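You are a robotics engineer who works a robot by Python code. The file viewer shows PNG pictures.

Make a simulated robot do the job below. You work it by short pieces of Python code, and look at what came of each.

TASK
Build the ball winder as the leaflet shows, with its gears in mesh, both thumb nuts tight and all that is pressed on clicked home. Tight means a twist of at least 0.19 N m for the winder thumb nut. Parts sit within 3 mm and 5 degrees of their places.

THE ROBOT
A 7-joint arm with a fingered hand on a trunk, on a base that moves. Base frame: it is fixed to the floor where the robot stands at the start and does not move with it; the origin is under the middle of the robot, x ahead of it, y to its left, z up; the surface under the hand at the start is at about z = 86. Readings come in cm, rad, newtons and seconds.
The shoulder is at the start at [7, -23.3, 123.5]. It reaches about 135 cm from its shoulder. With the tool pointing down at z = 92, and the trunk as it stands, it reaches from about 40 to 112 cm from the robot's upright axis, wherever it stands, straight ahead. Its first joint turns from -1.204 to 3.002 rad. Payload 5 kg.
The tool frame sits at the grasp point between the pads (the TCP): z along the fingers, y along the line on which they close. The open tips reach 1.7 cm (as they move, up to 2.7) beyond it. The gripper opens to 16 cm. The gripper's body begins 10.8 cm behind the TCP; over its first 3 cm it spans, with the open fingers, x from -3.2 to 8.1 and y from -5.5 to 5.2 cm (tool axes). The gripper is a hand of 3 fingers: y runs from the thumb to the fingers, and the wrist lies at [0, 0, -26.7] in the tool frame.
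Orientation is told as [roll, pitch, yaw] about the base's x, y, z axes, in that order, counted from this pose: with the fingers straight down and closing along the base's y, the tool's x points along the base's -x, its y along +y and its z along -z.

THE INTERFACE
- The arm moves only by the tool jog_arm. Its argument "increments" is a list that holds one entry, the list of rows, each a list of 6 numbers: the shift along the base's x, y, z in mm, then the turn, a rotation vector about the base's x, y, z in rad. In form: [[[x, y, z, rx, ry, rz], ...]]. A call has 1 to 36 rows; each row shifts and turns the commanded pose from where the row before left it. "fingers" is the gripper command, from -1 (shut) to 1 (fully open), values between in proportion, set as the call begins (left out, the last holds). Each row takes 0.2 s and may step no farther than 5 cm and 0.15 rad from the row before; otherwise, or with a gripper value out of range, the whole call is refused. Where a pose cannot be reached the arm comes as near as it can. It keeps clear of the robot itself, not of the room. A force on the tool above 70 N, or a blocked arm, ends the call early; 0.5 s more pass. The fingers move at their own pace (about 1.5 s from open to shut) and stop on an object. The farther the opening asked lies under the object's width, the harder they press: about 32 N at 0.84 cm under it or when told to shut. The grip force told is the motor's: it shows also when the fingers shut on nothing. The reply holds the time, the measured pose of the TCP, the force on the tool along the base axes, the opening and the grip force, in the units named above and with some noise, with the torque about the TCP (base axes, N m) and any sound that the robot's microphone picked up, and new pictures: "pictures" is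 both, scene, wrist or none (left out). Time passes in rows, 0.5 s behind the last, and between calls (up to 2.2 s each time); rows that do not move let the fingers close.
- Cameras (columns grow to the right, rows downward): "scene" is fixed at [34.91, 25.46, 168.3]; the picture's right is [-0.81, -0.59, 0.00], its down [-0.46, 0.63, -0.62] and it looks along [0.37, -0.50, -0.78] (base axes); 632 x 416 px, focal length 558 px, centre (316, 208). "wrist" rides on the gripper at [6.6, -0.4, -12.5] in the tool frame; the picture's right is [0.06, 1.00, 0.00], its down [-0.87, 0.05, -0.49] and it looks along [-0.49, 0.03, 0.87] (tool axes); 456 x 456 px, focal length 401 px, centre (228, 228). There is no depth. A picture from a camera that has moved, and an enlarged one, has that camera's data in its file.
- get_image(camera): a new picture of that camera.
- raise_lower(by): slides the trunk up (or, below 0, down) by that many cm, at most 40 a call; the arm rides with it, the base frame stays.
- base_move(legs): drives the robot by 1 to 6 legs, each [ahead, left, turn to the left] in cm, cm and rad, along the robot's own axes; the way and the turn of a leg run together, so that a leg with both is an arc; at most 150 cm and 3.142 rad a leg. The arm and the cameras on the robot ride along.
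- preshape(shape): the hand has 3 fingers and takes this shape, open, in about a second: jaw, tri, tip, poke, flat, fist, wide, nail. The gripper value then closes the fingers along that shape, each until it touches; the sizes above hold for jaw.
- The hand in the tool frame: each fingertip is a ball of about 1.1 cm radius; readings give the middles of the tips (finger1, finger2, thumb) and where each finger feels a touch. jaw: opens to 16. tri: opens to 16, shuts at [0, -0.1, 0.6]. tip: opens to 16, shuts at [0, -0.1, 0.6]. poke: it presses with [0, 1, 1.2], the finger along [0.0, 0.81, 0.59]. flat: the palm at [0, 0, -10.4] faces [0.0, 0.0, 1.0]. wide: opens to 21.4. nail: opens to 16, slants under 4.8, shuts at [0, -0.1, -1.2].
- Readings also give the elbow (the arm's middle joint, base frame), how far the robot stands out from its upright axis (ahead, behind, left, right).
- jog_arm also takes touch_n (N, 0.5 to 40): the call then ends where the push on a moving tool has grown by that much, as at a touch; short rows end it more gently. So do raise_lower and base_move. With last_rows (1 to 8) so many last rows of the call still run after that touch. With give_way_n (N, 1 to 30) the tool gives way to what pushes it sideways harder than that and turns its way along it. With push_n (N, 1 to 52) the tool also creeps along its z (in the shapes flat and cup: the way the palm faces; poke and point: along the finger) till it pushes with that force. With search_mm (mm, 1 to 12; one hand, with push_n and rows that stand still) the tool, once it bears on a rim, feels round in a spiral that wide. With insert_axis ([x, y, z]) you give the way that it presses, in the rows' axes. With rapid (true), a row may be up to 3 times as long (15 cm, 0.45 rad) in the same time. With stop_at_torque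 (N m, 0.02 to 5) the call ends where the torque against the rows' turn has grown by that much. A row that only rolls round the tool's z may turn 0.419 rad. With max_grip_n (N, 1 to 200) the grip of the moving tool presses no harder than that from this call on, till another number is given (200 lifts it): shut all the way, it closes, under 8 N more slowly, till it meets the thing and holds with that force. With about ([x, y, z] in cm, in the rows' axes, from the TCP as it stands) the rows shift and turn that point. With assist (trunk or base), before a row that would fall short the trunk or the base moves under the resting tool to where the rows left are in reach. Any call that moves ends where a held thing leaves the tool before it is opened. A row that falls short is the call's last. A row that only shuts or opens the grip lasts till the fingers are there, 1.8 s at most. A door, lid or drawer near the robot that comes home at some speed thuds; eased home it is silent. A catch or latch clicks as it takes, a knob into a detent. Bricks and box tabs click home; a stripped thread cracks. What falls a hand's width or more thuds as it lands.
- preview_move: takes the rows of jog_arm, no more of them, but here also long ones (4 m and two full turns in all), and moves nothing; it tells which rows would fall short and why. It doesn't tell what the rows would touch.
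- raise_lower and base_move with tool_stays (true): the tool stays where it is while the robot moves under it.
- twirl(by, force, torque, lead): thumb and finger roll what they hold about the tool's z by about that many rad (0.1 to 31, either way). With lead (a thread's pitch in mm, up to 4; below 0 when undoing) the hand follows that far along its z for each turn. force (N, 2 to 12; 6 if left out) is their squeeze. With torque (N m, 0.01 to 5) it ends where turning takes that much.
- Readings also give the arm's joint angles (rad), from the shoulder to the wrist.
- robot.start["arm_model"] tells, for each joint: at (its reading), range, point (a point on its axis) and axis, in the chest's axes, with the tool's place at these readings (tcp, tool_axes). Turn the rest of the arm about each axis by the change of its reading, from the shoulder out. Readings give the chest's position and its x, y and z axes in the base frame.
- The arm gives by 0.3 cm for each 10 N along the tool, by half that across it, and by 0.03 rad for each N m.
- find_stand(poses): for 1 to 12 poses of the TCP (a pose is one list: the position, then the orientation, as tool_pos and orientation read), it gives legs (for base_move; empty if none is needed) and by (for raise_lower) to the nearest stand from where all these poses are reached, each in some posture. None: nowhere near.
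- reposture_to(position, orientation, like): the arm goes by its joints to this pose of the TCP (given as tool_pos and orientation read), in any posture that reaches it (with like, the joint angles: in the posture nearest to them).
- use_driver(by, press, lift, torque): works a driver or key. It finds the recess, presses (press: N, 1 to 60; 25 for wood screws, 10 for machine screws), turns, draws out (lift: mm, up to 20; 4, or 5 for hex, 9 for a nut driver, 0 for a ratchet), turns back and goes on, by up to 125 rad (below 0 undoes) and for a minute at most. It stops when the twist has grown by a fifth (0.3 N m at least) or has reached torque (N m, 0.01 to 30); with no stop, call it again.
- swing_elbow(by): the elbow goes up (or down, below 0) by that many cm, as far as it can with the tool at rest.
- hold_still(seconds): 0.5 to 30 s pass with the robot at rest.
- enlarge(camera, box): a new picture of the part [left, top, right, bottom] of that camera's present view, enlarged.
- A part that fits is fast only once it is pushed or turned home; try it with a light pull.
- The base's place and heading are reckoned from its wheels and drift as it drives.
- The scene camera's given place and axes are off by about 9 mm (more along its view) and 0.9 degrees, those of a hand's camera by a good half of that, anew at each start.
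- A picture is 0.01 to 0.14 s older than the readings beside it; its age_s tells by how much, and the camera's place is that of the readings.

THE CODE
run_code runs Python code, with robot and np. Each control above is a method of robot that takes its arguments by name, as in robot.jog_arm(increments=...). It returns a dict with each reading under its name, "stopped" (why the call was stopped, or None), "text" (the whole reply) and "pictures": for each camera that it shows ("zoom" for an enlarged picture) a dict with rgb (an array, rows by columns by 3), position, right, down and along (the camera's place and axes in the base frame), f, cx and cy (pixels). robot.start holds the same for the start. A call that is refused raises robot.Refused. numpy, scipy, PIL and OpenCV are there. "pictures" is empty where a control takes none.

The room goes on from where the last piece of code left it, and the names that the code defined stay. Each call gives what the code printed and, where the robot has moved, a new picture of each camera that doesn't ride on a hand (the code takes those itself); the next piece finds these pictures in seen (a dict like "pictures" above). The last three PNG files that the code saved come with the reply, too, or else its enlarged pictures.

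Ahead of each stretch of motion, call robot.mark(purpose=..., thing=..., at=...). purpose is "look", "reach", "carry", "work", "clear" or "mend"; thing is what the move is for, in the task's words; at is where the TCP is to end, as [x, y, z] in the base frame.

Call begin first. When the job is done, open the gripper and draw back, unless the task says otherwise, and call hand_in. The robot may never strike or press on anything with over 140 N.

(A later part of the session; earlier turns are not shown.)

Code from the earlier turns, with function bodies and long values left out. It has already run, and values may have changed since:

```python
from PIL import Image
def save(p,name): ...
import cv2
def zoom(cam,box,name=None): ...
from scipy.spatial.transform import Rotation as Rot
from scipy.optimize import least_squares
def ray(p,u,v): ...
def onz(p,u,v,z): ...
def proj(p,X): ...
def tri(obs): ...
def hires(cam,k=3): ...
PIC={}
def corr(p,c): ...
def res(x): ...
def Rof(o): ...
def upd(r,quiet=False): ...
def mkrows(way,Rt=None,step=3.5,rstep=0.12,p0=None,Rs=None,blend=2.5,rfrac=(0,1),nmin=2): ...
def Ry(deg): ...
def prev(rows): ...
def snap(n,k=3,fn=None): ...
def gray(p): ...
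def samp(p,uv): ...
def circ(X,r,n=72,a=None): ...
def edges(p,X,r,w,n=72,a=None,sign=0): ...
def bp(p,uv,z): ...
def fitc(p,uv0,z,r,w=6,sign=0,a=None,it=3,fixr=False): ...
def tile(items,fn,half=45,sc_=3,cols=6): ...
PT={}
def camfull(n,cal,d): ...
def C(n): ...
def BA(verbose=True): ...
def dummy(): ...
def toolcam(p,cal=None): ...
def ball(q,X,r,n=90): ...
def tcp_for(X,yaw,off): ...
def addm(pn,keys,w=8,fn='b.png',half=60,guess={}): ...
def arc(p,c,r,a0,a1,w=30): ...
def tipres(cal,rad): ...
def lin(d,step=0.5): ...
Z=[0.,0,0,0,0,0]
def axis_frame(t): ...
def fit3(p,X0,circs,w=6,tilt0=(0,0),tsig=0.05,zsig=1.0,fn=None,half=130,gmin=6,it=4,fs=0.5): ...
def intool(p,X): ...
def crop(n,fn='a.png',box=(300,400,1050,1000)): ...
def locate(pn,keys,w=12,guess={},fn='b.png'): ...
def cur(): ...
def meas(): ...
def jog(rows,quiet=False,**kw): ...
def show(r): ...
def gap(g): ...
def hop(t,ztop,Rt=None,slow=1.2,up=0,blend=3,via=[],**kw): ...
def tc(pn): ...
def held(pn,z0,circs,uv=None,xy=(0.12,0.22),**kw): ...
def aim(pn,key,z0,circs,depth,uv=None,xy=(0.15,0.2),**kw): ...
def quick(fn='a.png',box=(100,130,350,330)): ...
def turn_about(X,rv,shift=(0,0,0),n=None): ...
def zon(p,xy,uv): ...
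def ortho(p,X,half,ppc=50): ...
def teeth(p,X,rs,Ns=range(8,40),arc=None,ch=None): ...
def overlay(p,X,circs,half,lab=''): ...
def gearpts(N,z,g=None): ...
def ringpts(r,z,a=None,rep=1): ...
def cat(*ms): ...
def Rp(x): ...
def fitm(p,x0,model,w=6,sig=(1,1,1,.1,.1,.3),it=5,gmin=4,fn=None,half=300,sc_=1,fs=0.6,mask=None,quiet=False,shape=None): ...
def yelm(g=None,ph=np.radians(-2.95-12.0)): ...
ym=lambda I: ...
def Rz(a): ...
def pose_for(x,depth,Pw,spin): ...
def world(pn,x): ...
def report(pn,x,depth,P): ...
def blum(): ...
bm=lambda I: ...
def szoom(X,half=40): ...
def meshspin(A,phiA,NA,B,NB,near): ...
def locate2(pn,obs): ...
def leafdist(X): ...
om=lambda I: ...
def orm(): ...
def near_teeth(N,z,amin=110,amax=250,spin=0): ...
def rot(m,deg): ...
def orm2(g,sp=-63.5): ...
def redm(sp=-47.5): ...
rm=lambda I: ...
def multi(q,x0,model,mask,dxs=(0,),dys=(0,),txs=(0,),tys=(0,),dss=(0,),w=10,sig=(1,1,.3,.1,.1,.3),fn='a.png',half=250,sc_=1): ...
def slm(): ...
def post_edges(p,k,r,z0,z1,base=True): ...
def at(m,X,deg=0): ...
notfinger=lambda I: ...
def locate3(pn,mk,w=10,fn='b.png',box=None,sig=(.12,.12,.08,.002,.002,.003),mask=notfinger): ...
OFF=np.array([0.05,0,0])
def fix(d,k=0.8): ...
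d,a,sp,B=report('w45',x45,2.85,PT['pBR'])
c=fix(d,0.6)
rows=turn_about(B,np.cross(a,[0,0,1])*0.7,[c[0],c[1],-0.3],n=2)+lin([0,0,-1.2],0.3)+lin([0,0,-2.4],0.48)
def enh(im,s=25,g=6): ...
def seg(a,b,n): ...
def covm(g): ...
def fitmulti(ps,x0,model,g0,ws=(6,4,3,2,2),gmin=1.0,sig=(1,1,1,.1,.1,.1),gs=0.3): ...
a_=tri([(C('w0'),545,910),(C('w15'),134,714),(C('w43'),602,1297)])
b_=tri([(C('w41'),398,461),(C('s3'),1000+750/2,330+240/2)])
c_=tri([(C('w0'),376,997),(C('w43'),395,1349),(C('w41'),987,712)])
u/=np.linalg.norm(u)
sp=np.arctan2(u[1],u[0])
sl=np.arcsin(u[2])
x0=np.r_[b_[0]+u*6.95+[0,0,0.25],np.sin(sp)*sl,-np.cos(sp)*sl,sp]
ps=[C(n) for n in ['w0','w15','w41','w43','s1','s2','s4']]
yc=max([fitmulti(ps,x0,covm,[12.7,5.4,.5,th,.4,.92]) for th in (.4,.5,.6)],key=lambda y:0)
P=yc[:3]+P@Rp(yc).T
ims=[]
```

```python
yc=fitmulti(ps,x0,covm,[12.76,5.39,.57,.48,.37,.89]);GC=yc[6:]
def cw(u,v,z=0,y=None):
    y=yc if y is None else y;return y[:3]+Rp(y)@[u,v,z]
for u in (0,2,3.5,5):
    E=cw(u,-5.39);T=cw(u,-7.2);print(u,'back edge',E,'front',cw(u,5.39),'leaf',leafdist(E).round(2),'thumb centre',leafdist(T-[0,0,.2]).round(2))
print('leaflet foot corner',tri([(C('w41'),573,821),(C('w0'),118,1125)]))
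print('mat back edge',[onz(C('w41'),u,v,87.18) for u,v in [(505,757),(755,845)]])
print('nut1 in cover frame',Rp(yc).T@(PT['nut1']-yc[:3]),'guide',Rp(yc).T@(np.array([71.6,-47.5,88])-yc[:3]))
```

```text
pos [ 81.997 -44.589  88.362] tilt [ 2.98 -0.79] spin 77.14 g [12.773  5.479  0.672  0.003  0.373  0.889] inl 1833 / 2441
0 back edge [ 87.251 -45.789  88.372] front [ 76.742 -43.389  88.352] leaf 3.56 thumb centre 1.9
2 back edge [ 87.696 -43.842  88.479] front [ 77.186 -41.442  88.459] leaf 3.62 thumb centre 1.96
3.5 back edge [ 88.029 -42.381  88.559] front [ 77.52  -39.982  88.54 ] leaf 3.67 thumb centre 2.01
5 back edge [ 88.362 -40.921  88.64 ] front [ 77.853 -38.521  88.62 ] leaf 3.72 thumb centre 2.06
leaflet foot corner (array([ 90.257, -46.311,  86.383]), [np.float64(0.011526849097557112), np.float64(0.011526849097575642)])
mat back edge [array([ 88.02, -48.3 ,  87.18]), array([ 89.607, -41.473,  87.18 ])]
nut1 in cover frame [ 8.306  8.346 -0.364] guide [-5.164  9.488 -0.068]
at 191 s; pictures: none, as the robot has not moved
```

```python
yc=np.array([81.984,-44.587,88.384,np.radians(2.9),np.radians(-0.61),np.radians(77.1)]);GC=np.array([12.765,5.387,0.569,0.48,0.37,0.89])
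robot.mark(purpose='clear',thing='fourth black sleeve',at=[67.8,-36.5,96])
jog([Z],fingers=gap(2.4),quiet=True)
t=cw(3.4,0.0)+Ry(77.1)@[0,0.1,0]+OFF;t[2]=90.0
robot.mark(purpose='reach',thing='clear cover',at=[t[0],t[1],89.1])
p0,_=cur()
jog(mkrows([[p0[0],p0[1],96],[70.5,-37.3,98]],Ry(77.1),rfrac=(0.3,1)),quiet=True)
rows=mkrows([[t[0],t[1],97.5],t+[0,0,1.2]],step=2.5)+lin([0,0,-1.2],0.4);prev(rows)
r=jog(rows,fingers=gap(11.9),max_grip_n=30);print(r['fingertips'])
snap('w46',3,'a.png');
```

```text
meas-cmd [ 0.05 -0.11 -0.03] [-0.    -0.006  0.001]
   meas-cmd [ 0.04 -0.09  0.25] [0.008 0.003 0.002]
every row is in reach
fingertips at the last pose, as now bent (base frame): [[80.1, -42.3, 91.2], [80.8, -39.4, 91.2], [85.0, -41.9, 91.3]]
clock:196.2 | tool_pos:[82.58, -41.49, 89.89] | orientation:[0.003, -0.007, 1.348] | contact_force:[0.6, -0.7, 0.3] | torque:[0.03, -0.01, 0.01] | finger_gap:11.58 | grasp_force:0.1 | joint angles:[2.023, 0.775, -2.26, 1.597, -1.196, 0.305, -0.578]
   meas-cmd [-0.11 -0.24 -0.11] [0.007 0.001 0.002]
[[1.5, 7.01, 0.64], [-1.5, 6.9, 0.59], [0.02, -7.13, 0.46]]
at 196 s; pictures: scene, a.png
```

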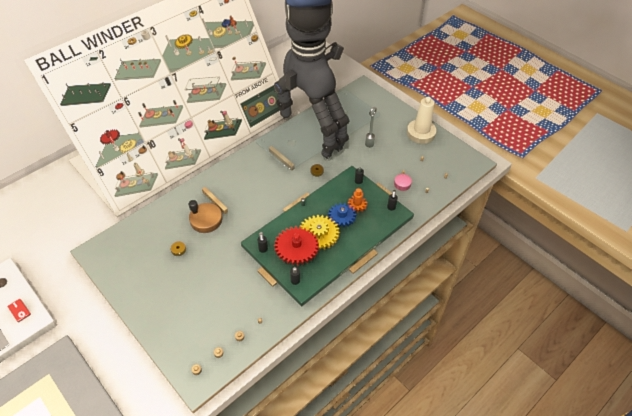

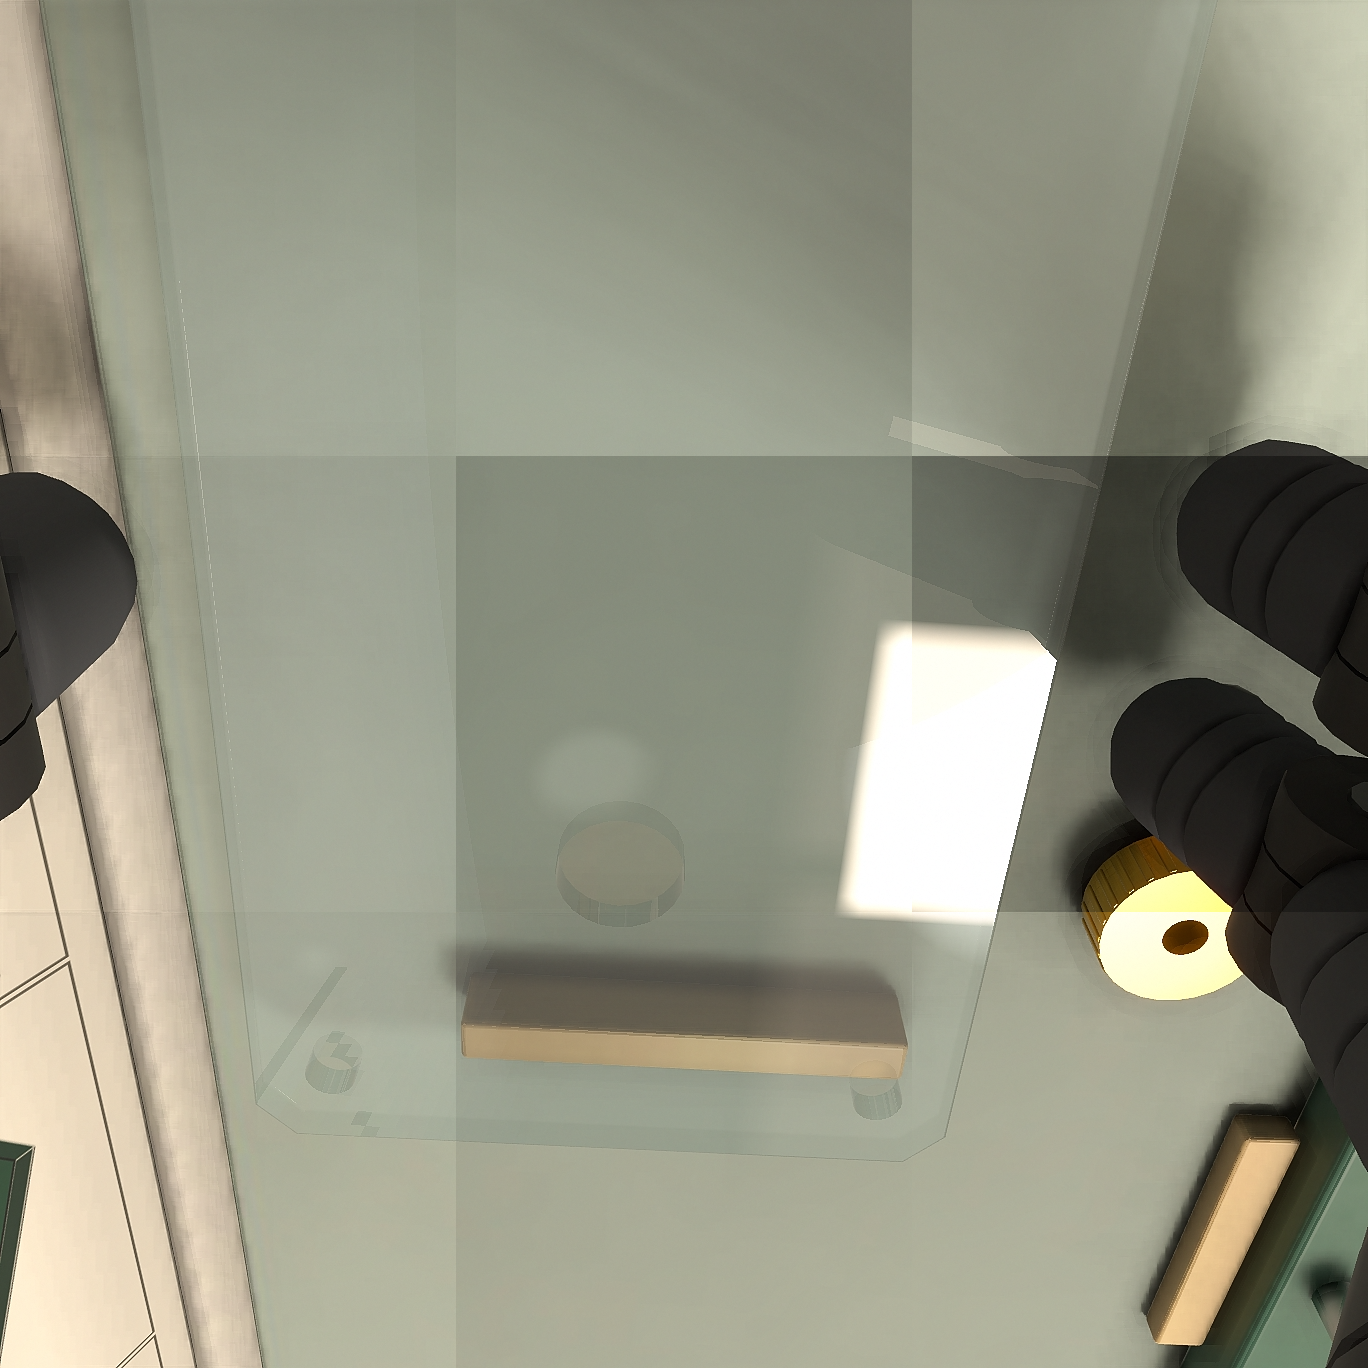

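```python
def covtop():
    L,Wd,ch,th,rs,rb=GC;ms=[]
    V=[(L,Wd-ch),(L-ch,Wd),(-L+ch,Wd),(-L,Wd-ch),(-L,-Wd+ch),(-L+ch,-Wd),(L-ch,-Wd),(L,-Wd+ch)];ns=[5,90,5,30,5,90,5,30]
    for i in range(8):ms.append(seg((*V[i],0),(*V[(i+1)%8],0),ns[i]))
    for z in (0,-th):
        for u in (-11.5,11.5):
            for v in (-4.2,4.2):ms.append(at(ringpts(rs,z,np.arange(0,360,15.)),[u,v,0]))
        for u in (7.5,-6.95):ms.append(at(ringpts(rb,z,np.arange(0,360,8.)),[u,0,0]))
    return cat(*ms)
def fitcov(q,x0,fn='a.png',dxs=(0,),dys=(0,),dzs=(0,),txs=(0,),tys=(0,),dss=(0,),w=8,box=(0,500,1368,1300)):
    M=covtop();mk=lambda I:I.mean(1)>70
    def one(x,w): return fitm(q,x,M,w=w,sig=(1,1,1,.1,.1,.1),gmin=0.8,mask=mk,quiet=True,it=5)
    c=[]
    for dx in dxs:
     for dy in dys:
      for dz in dzs:
       for tx in txs:
        for ty in tys:
         for ds in dss:
            x=np.array(x0)+[dx,dy,dz,np.radians(tx),np.radians(ty),np.radians(ds)]
            piv=np.array([3.4,0,0]);x[:3]+=Rp(np.array(x0))@piv-Rp(x)@piv;c.append(one(x,w))
    b=max(c,key=lambda b:b[1]);x,n,_=one(b[0],3)
    print('cover',x[:3],'tilt',np.degrees(x[3:5]).round(2),'spin',np.degrees(x[5]).round(2),'inl',n)
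    if fn:
        im=enh(q['rgb'],20,3)
        for u in proj(q,x[:3]+M[0]@Rp(x).T):
            if abs(u).max()<5000:cv2.circle(im,(int(u[0]),int(u[1])),1,(255,0,255),-1)
        Image.fromarray(im[box[1]:box[3],box[0]:box[2]]).save(fn)
    return x
xc46=fitcov(tc('w46'),[-3.2,-0.05,88.38-89.87,0,np.radians(-2.96),0],dxs=(-.15,0,.15),dys=(-.15,0,.15))
for u,v in [(1.9,5.39),(4.9,5.39),(3.4,-5.39)]:print(cw(u,v,0,xc46))
```

```text
cover [-3.133 -0.159 -1.587] tilt [-0.15 -2.75] spin -0.24 inl 273
[-1.212  5.223 -1.509]
[ 1.784  5.211 -1.366]
[ 0.24  -5.563 -1.411]
at 196 s; pictures: a.png
```

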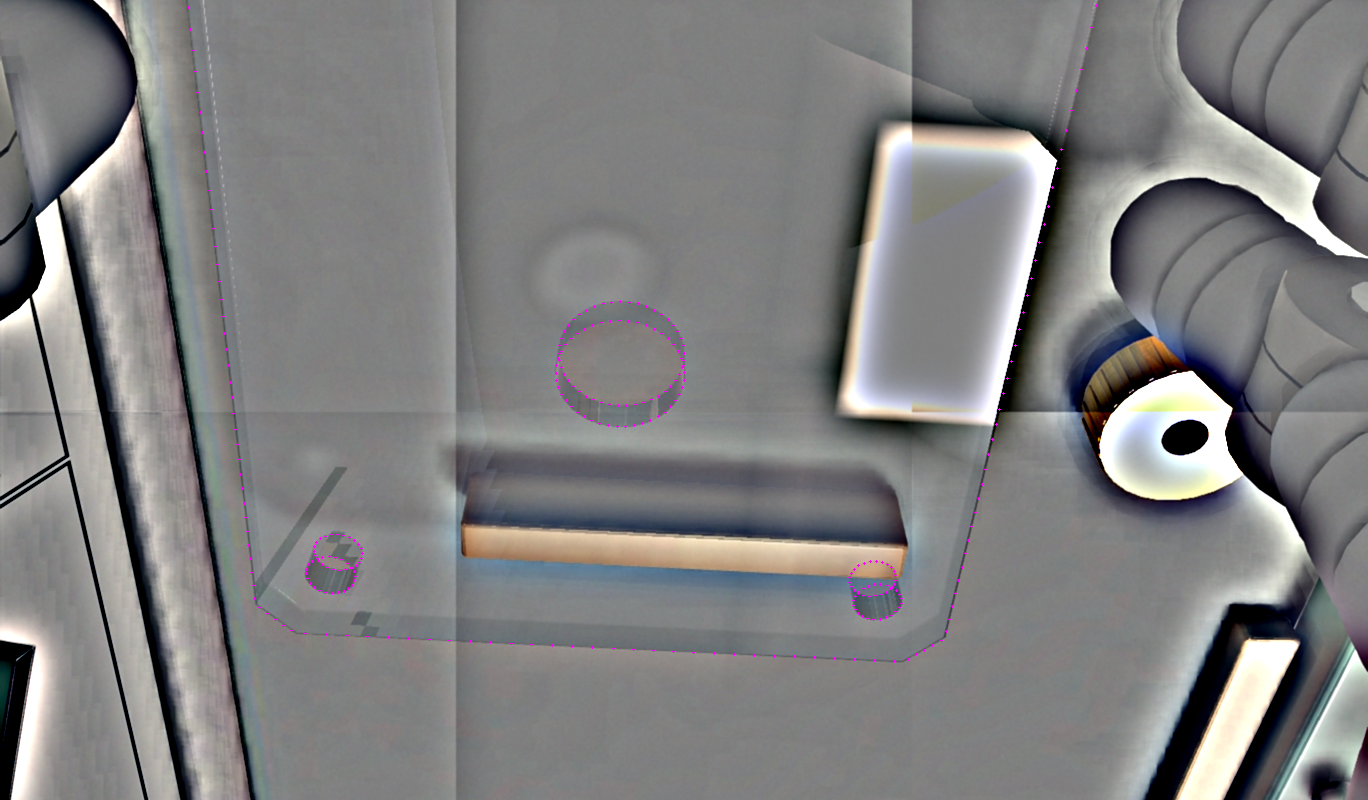

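```python
ux=np.array([np.cos(np.radians(77.1)),np.sin(np.radians(77.1)),0])
rows=[list(np.r_[(ux*0.3+[0,0,-0.25])*10,ux*0.005])]*2+lin([0,0,-0.9],0.1)
r=jog(rows,touch_n=3);print(r['fingertips'])
snap('w47',3)
xc47=fitcov(tc('w47'),xc46+[-0.6,0,89.89-r['tool_pos'][2],-0.01,0,0],dxs=(-.2,0,.2),dys=(-.15,0,.15),fn=None)
def edgeat(x,xt,v):
    u=(xt-x[0]-Rp(x)[0,1]*v)/Rp(x)[0,0];return u,cw(u,v,0,x)
for xt,v in [(-1.5,5.39),(1.5,5.39),(0,-5.39)]:print(edgeat(xc47,xt,v))
zoom('scene',[280,90,385,180],'a.png');
```

```text
clock:198.8 | tool_pos:[82.9, -40.86, 88.97] | orientation:[0.008, 0.001, 1.347] | contact_force:[0.2, -0.2, 1.0] | torque:[-0.03, 0.01, 0.0] | finger_gap:11.58 | grasp_force:0.1 | joint angles:[2.004, 0.761, -2.257, 1.587, -1.194, 0.304, -0.572]
   >> ['touch: [[1.59, 7.54, 1.9], -, -]', "stopped in row 11: the force on the tool changed by as much as was asked; the commanded pose now lies on the row's line, as far along as the tool got"]
   meas-cmd [ 0.07 -0.19  0.  ] [-0.001 -0.002  0.001]
[[1.5, 7.01, 0.64], [-1.45, 7.01, 0.57], [0.02, -7.13, 0.46]]
cover [-3.764 -0.092 -0.563] tilt [-0.58 -3.01] spin -0.16 inl 249
(np.float64(2.25028512646664), array([-1.5  ,  5.292, -0.499]))
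(np.float64(5.2544504210198655), array([ 1.5  ,  5.284, -0.341]))
(np.float64(3.7851398311210533), array([ 0.   , -5.492, -0.31 ]))
at 199 s; pictures: scene, a.png
```

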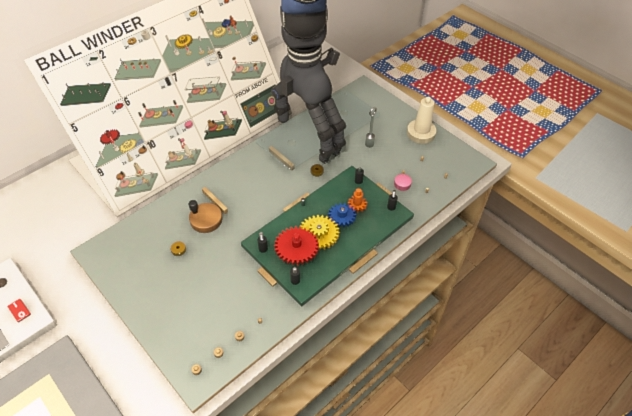

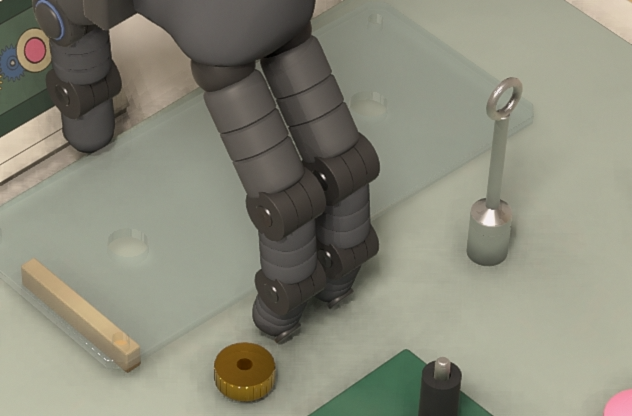

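```python
r=jog([Z]*4,fingers=-1,max_grip_n=22);print(r['fingertips'])
assert r['grasp_force']>10 and r['finger_gap']>9.5
snap('w48',3)
xc48=fitcov(tc('w48'),xc47,dxs=(-.1,.1),dys=(-.15,0,.15),fn=None)
for xt,v in [(-1.5,5.39),(1.5,5.39),(0,-5.39)]:print(edgeat(xc48,xt,v))
dummy()
```

```text
clock:200.3 | tool_pos:[82.68, -40.87, 89.04] | orientation:[0.01, 0.001, 1.347] | contact_force:[-0.4, -0.4, 1.4] | torque:[-0.01, 0.09, 0.04] | finger_gap:9.98 | grasp_force:21.5 | joint angles:[2.004, 0.761, -2.257, 1.587, -1.194, 0.305, -0.572]
   >> ['mean force: [-0.14, 0.17, 0.89]', 'touch: [[1.55, 5.2, 0.68], [-1.47, 5.32, 0.78], [-0.02, -5.6, 0.39]]']
   meas-cmd [-0.15 -0.2   0.07] [-0.001  0.     0.001]
[[1.46, 5.89, 0.61], [-1.49, 5.92, 0.62], [0.07, -6.57, 0.55]]
cover [-3.838 -0.252 -0.608] tilt [-0.63 -2.98] spin -0.29 inl 248
(np.float64(2.31259055687786), array([-1.5  ,  5.127, -0.546]))
(np.float64(5.316698329400391), array([ 1.5  ,  5.113, -0.389]))
(np.float64(3.8715826005484204), array([-0.   , -5.66 , -0.348]))
at 200 s; pictures: scene, d.png
```

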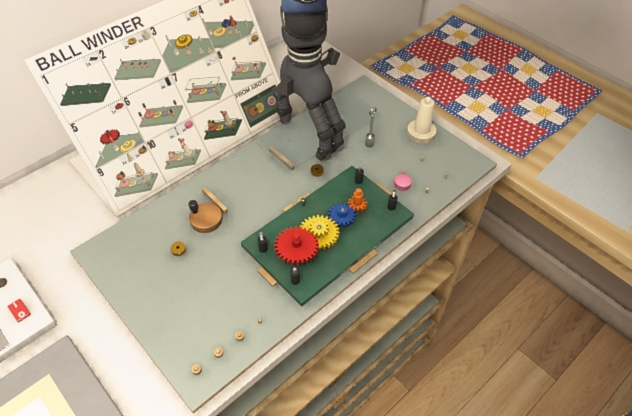

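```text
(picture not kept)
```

```python
uy=np.array([-ux[1],ux[0],0])
robot.mark(purpose='carry',thing='clear cover',at=[66.7,-20.6,92.4])
rows=[[0,0,4,0,0,0]]+[list(np.r_[-ux*0+[0,0,7],uy*np.radians(1.0)])]*3
r=jog(rows);print(r['fingertips'])
snap('w49',3)
xc49=fitcov(tc('w49'),xc48,dys=(-.1,.1),tys=(0,-1.5,-3,-5),dzs=(0,-.15),box=(0,600,1368,1300))
for xt,v in [(-1.5,5.39),(1.5,5.39),(0,-5.39)]:print(edgeat(xc49,xt,v))
```

```text
clock:201.6 | tool_pos:[82.87, -40.6, 91.36] | orientation:[0.009, 0.047, 1.348] | contact_force:[1.1, 0.2, -2.5] | torque:[0.06, 0.01, -0.01] | finger_gap:9.81 | grasp_force:22.2 | joint angles:[2.032, 0.735, -2.257, 1.585, -1.246, 0.305, -0.565]
   >> ['touch: [[1.47, 5.11, 0.61], [-1.46, 5.13, 0.54], [0.0, -5.7, 0.44]]']
   meas-cmd [ 0.04  0.07 -0.11] [ 0.005 -0.002  0.002]
[[1.46, 5.89, 0.61], [-1.49, 5.92, 0.62], [0.07, -6.57, 0.55]]
cover [-3.833 -0.262 -0.75 ] tilt [-0.51 -5.04] spin -0.31 inl 260
(np.float64(2.3110123792311072), array([-1.5  ,  5.116, -0.592]))
(np.float64(5.322716934435585), array([ 1.5  ,  5.101, -0.327]))
(np.float64(3.8792400543185614), array([ 0.   , -5.671, -0.364]))
at 202 s; pictures: scene, a.png
```

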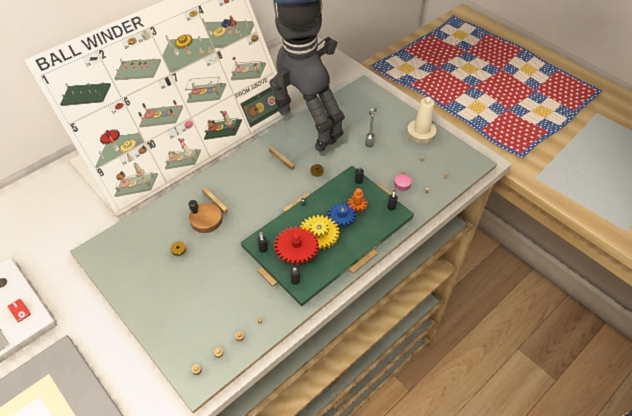

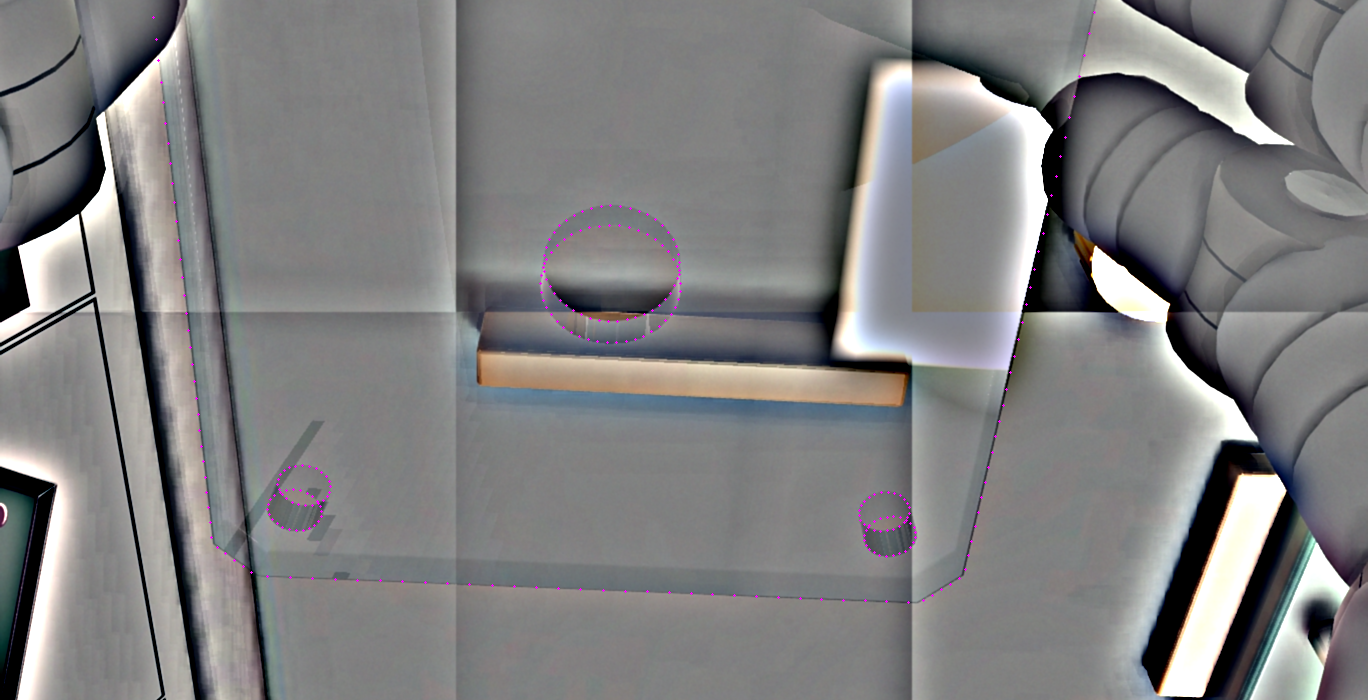

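```python
p0,Rc=cur()
Rt=Rot.from_rotvec(uy*np.radians(2.5)).as_matrix()@Rc
r=jog(mkrows([p0+ux*12+uy*1.8+[0,0,4.2]],Rt,step=4.2));print(r['fingertips'])
snap('w50',3)
xc50=fitcov(tc('w50'),xc49,dys=(-.1,.1),tys=(0,-1.5,-3,-4.5),dzs=(0,-.15),box=(0,600,1368,1368))
for xt,v in [(-1.5,5.39),(1.5,5.39),(0,-5.39)]:print(edgeat(xc50,xt,v))
```

```text
clock:203.1 | tool_pos:[83.55, -28.48, 95.5] | orientation:[0.011, 0.093, 1.345] | contact_force:[0.0, 0.3, -1.5] | torque:[0.07, -0.02, -0.02] | finger_gap:9.8 | grasp_force:22.3 | joint angles:[2.037, 0.569, -2.18, 1.595, -1.312, 0.349, -0.405]
   >> ['touch: [[1.51, 5.07, 0.57], [-1.5, 5.12, 0.63], [-0.01, -5.72, 0.33]]']
   meas-cmd [-0.2   0.09 -0.17] [ 0.003  0.    -0.001]
[[1.46, 5.89, 0.61], [-1.49, 5.92, 0.62], [0.07, -6.57, 0.55]]
cover [-3.83  -0.266 -0.784] tilt [-0.54 -5.52] spin -0.29 inl 273
(np.float64(2.3106049126245654), array([-1.5  ,  5.112, -0.61 ]))
(np.float64(5.3246376903606185), array([ 1.5  ,  5.098, -0.319]))
(np.float64(3.8778385003619467), array([ 0.   , -5.674, -0.362]))
at 203 s; pictures: scene, a.png
```

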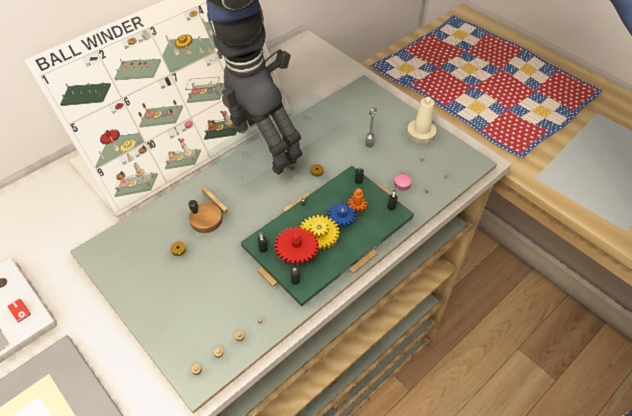

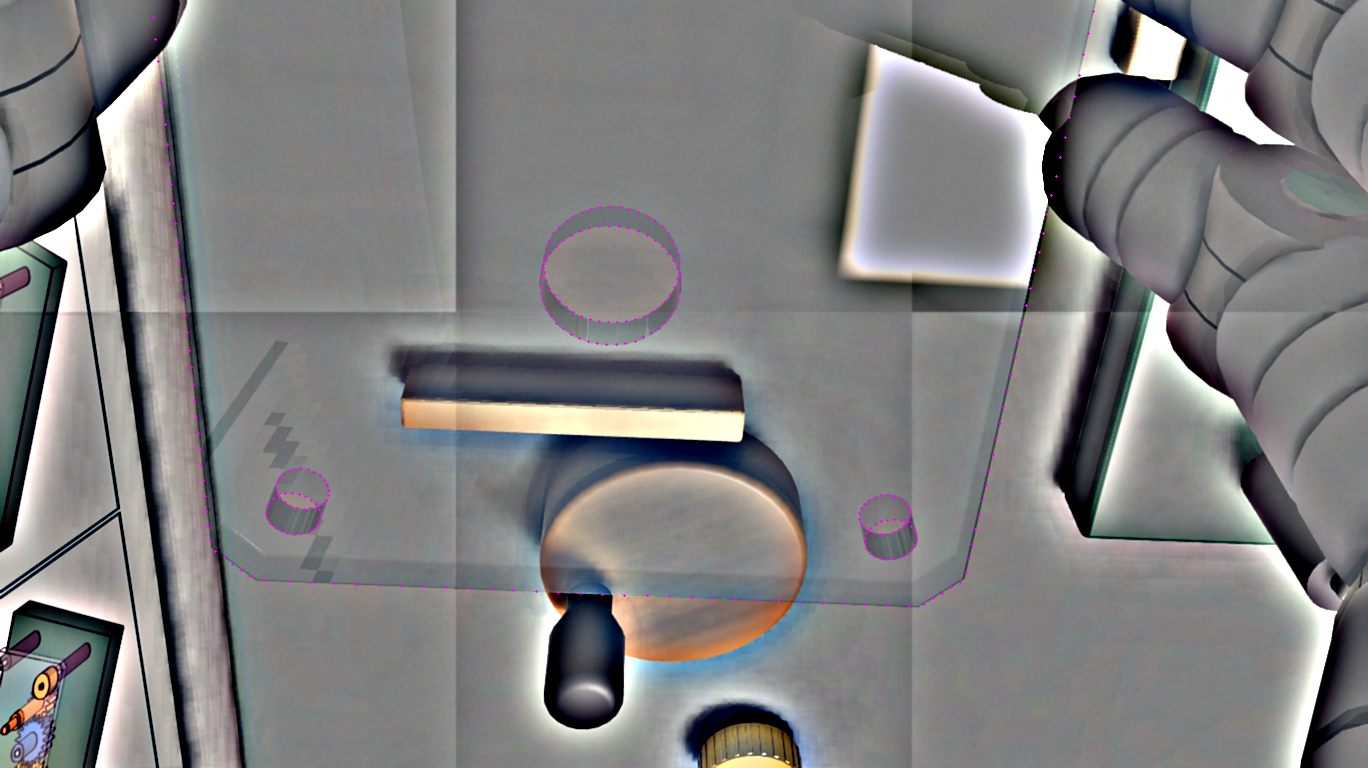

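```python
PC=np.mean([PT[k] for k in ['pBL','pFL','pBR','pFR']],0);SPC=np.radians(77.12)
xp=xc50.copy();xp[4]-=np.radians(0.5);xp[2]-=0.035
t,Rt=pose_for(xp,0.48,np.r_[PC[:2],93.9]+OFF,SPC);print(t)
p0,_=cur()
rows=mkrows([[p0[0]-5,p0[1]+3,96.6],[t[0],t[1],96.4],t+[0,0,0.6]],Rt,step=4.0,blend=2)+lin([0,0,-0.6],0.3)
r=jog(rows)
snap('w51',3)
xc51=fitcov(tc('w51'),xp,dys=(-.05,.05),tys=(0.7,0,-0.7),box=(0,0,1368,1368))
p=locate3('w51',lambda p:cat(at(gearpts(28,-1.4),[67.60,-16.965,92.17],38.6),at(gearpts(12,0),[66.48,-21.885,90.9],4.0),at(ringpts(0.2,0,np.arange(0,360,15.)),PT['pBL']),at(ringpts(0.185,0,np.arange(0,360,15.)),PT['pFL'])),fn=None,mask=None)
def covrep(pn,x):
    X,Rw=world(pn,x);print('axis',Rw[:,2],'spin',np.degrees(np.arctan2(Rw[1,0],Rw[0,0])).round(2));out={}
    for k,(u,v) in {'pBL':(11.5,-4.2),'pFL':(11.5,4.2),'pBR':(-11.5,-4.2),'pFR':(-11.5,4.2),'ax1':(7.5,0),'ax4':(-6.95,0)}.items():
        H=X+Rw@[u,v,-0.48];out[k]=PT[k]-H;print(k,'pin-hole',out[k][:2].round(2),'hole z',H[2].round(2))
    return X,Rw,out
Xc,Rc_,o=covrep('w51',xc51)
```

```text
[ 66.599 -20.422  94.795]
clock:205.5 | tool_pos:[66.77, -20.57, 94.72] | orientation:[0.009, 0.101, 1.355] | contact_force:[-0.2, 0.2, -2.0] | torque:[0.06, -0.01, 0.01] | finger_gap:9.8 | grasp_force:22.2 | joint angles:[2.11, 0.6, -2.147, 2.054, -1.255, 0.281, 0.002]
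   >> ['touch: [[1.44, 5.06, 0.82], [-1.5, 5.12, 0.6], [-0.02, -5.64, 0.45]]']
   meas-cmd [ 0.17 -0.15 -0.07] [ 0.004 -0.001  0.003]
cover [-3.806 -0.277 -0.901] tilt [-0.64 -6.95] spin -0.24 inl 261
locate w51 [-0.005 -0.    -0.001 -0.053 -0.181  0.007] inl 433 / 488
axis [-0.005 -0.016  1.   ] spin 77.34
pBL pin-hole [-0.04  0.03] hole z 93.86
pFL pin-hole [-0.05  0.08] hole z 93.85
pBR pin-hole [-0.17  0.07] hole z 93.49
pFR pin-hole [-0.14  0.1 ] hole z 93.48
ax1 pin-hole [-0.08  0.07] hole z 93.79
ax4 pin-hole [-0.14  0.08] hole z 93.56
at 205 s; pictures: scene, a.png
```

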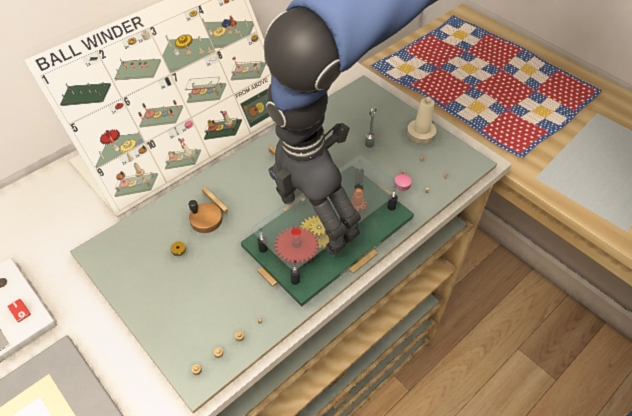

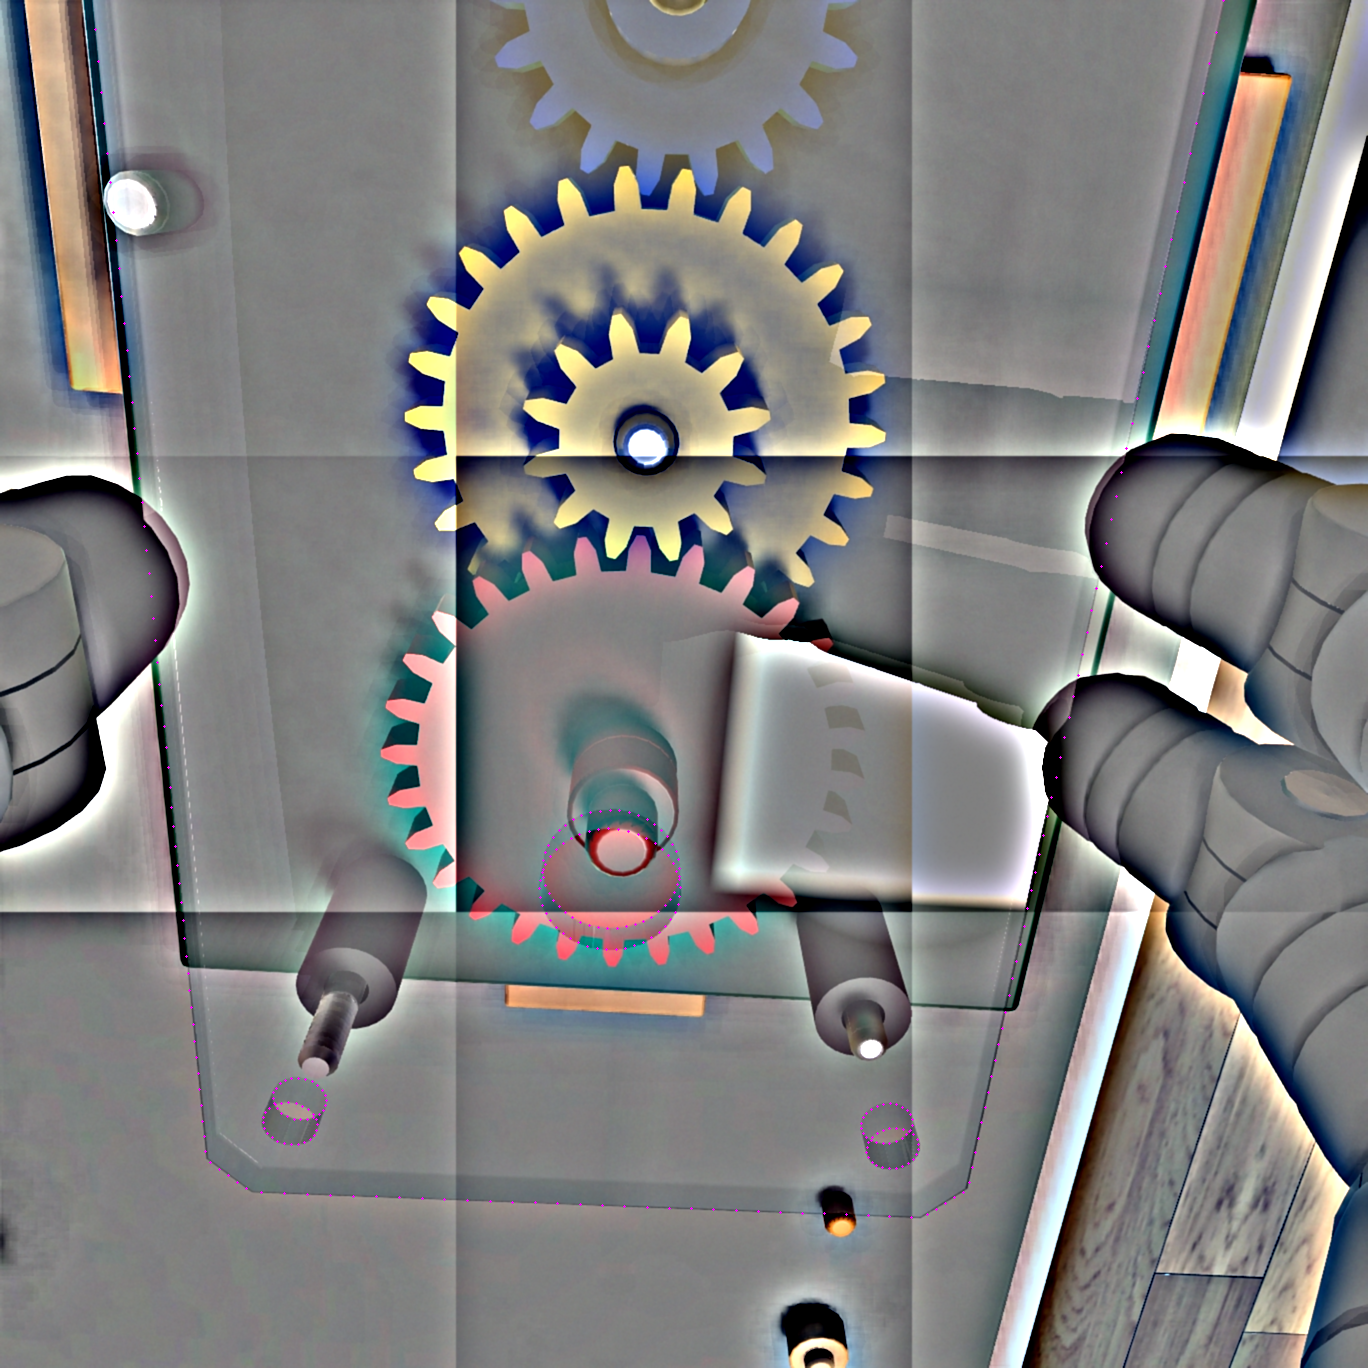

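```python
rv=uy*np.radians(1.1)+[0,0,np.radians(-0.25)]
rows=turn_about(Xc-[0,0,0.48],rv,[-0.03,0.0,-0.05],n=2)+lin([0,0,-2.35],0.25)
r=jog(rows,touch_n=4)
snap('w52',3)
xc52=fitcov(tc('w52'),xc51,dys=(-.05,.05),tys=(3,1.5,0,-1.5),fn=None)
crop('w52',box=(100,600,1100,1368))
p=locate3('w52',lambda p:cat(at(gearpts(28,-1.4),[67.60,-16.965,92.17],38.6),at(gearpts(12,0),[66.48,-21.885,90.9],4.0),at(ringpts(0.2,0,np.arange(0,360,15.)),PT['pBL']),at(ringpts(0.185,0,np.arange(0,360,15.)),PT['pFL'])),fn=None,mask=None)
Xc,Rc_,o=covrep('w52',xc52)
```

```text
clock:207.3 | tool_pos:[66.73, -20.6, 94.04] | orientation:[0.01, 0.115, 1.345] | contact_force:[1.5, 2.0, -1.1] | torque:[0.12, -0.02, -0.01] | finger_gap:9.78 | grasp_force:22.2 | joint angles:[2.11, 0.588, -2.161, 2.053, -1.251, 0.278, 0.016]
   >> ['touch: [[1.52, 5.11, 0.87], [-1.48, 5.17, 0.65], [-0.1, -5.68, 0.37]]', "stopped in row 7: the force on the tool changed by as much as was asked; the commanded pose now lies on the row's line, as far along as the tool got"]
   meas-cmd [ 0.14 -0.19  0.  ] [ 0.009 -0.002 -0.002]
cover [-3.744 -0.29  -1.15 ] tilt [ -1.04 -10.12] spin -0.25 inl 248
locate w52 [-0.004 -0.    -0.002 -0.022 -0.013 -0.017] inl 365 / 488
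axis [-0.021 -0.055  0.998] spin 76.78
pBL pin-hole [-0.06  0.14] hole z 93.52
pFL pin-hole [-0.09  0.11] hole z 93.46
pBR pin-hole [0.01 0.1 ] hole z 92.18
pFR pin-hole [0.03 0.04] hole z 92.11
ax1 pin-hole [-0.08  0.12] hole z 93.25
ax4 pin-hole [0.   0.08] hole z 92.41
at 207 s; pictures: scene, a.png
```

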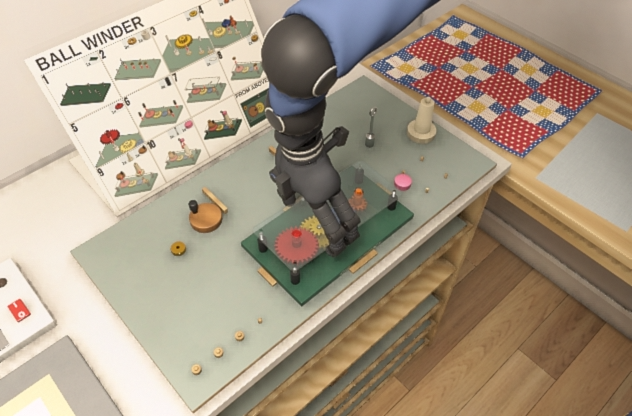

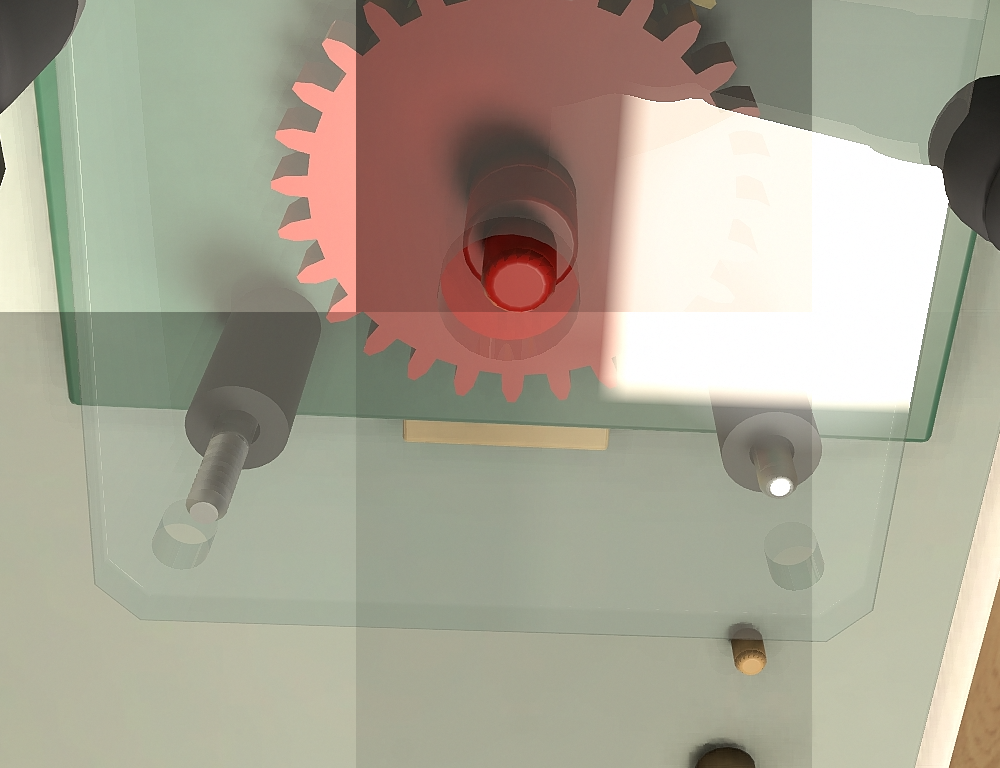

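```python
piv=Xc+Rc_@[-11.5,0,-0.48]
rows=[[-0.5,1.4,0,0,0,np.radians(0.2)]]+turn_about(piv,-uy*np.radians(3.0)-ux*np.radians(0.3),n=5)+lin([0,0,-1.0],0.25)
r=jog(rows,touch_n=6)
def covcheck(pn,x0,fn='a.png'):
    snap(pn,3)
    x=fitcov(tc(pn),x0,dys=(-.05,.05),tys=(4.5,3,1.5,0,-1.5),fn=None)
    crop(pn,fn,box=(100,600,1100,1368))
    p=locate3(pn,lambda p:cat(at(gearpts(28,-1.4),[67.60,-16.965,92.17],38.6),at(gearpts(12,0),[66.48,-21.885,90.9],4.0),at(ringpts(0.2,0,np.arange(0,360,15.)),PT['pBL']),at(ringpts(0.185,0,np.arange(0,360,15.)),PT['pFL'])),fn=None,mask=None)
    return (x,)+covrep(pn,x)
xc53,Xc,Rc_,o=covcheck('w53',xc52)
```

```text
clock:209.7 | tool_pos:[66.51, -20.61, 93.63] | orientation:[0.008, 0.068, 1.353] | contact_force:[-0.1, 1.7, -1.5] | torque:[0.04, 0.01, -0.06] | finger_gap:9.78 | grasp_force:21.8 | joint angles:[2.101, 0.623, -2.15, 2.07, -1.227, 0.258, 0.003]
   >> ['touch: [[1.49, 5.04, 0.84], [-1.48, 5.07, 0.64], [-0.01, -5.72, 0.41]]']
   meas-cmd [ 0.01 -0.23 -0.21] [0.005 0.003 0.003]
cover [-3.767 -0.286 -1.057] tilt [-1.09 -8.67] spin -0.28 inl 250
locate w53 [-0.002 -0.001 -0.003  0.095 -0.018 -0.1  ] inl 383 / 488
axis [-0.028 -0.075  0.997] spin 77.25
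pBL pin-hole [0.2  0.03] hole z 93.37
pFL pin-hole [0.19 0.06] hole z 93.28
pBR pin-hole [ 0.08 -0.  ] hole z 91.53
pFR pin-hole [0.11 0.  ] hole z 91.44
ax1 pin-hole [0.16 0.04] hole z 93.0
ax4 pin-hole [0.12 0.01] hole z 91.85
at 210 s; pictures: scene, a.png
```

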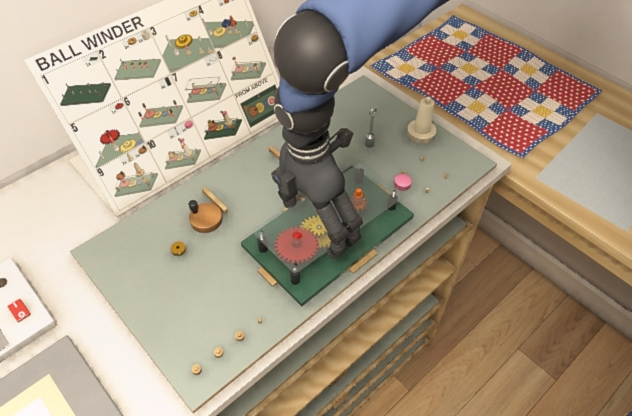

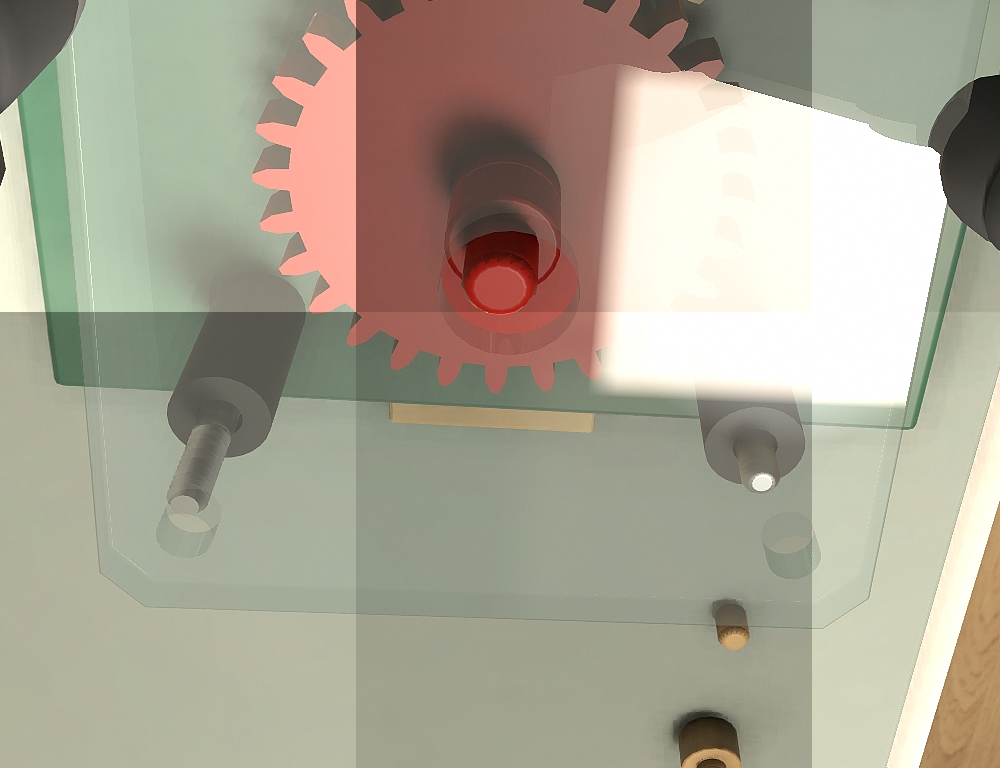

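```python
piv=Xc+Rc_@[-11.5,0,-0.48]
rows=[[1.5,0.6,0,*(ux*np.radians(0.5)+[0,0,np.radians(-0.2)])]]+turn_about(piv,uy*np.radians(3.6),[0,0,-0.45],n=7)
r=jog(rows,touch_n=6)
xc54,Xc,Rc_,o=covcheck('w54',xc53)
```

```text
clock:211.7 | tool_pos:[66.73, -20.27, 92.35] | orientation:[0.014, 0.129, 1.351] | contact_force:[0.0, -0.3, -1.2] | torque:[-0.06, 0.04, -0.03] | finger_gap:9.78 | grasp_force:21.7 | joint angles:[2.08, 0.574, -2.161, 2.044, -1.255, 0.258, 0.016]
   >> ['touch: [[1.52, 5.17, 0.76], [-1.47, 5.1, 0.65], [-0.03, -5.68, 0.38]]']
   meas-cmd [ 0.06 -0.05 -0.08] [ 0.006 -0.     0.003]
cover [-3.794 -0.289 -0.985] tilt [-0.99 -7.59] spin -0.25 inl 208
locate w54 [-0.006  0.    -0.001 -0.068 -0.018  0.037] inl 367 / 488
axis [-0.002  0.003  1.   ] spin 77.14
pBL pin-hole [-0.01 -0.03] hole z 91.46
pFL pin-hole [-0.03 -0.01] hole z 91.43
pBR pin-hole [-0.07 -0.  ] hole z 91.51
pFR pin-hole [-0.04 -0.  ] hole z 91.49
ax1 pin-hole [-0.05 -0.01] hole z 91.45
ax4 pin-hole [-0.05 -0.01] hole z 91.49
at 212 s; pictures: scene, a.png
```

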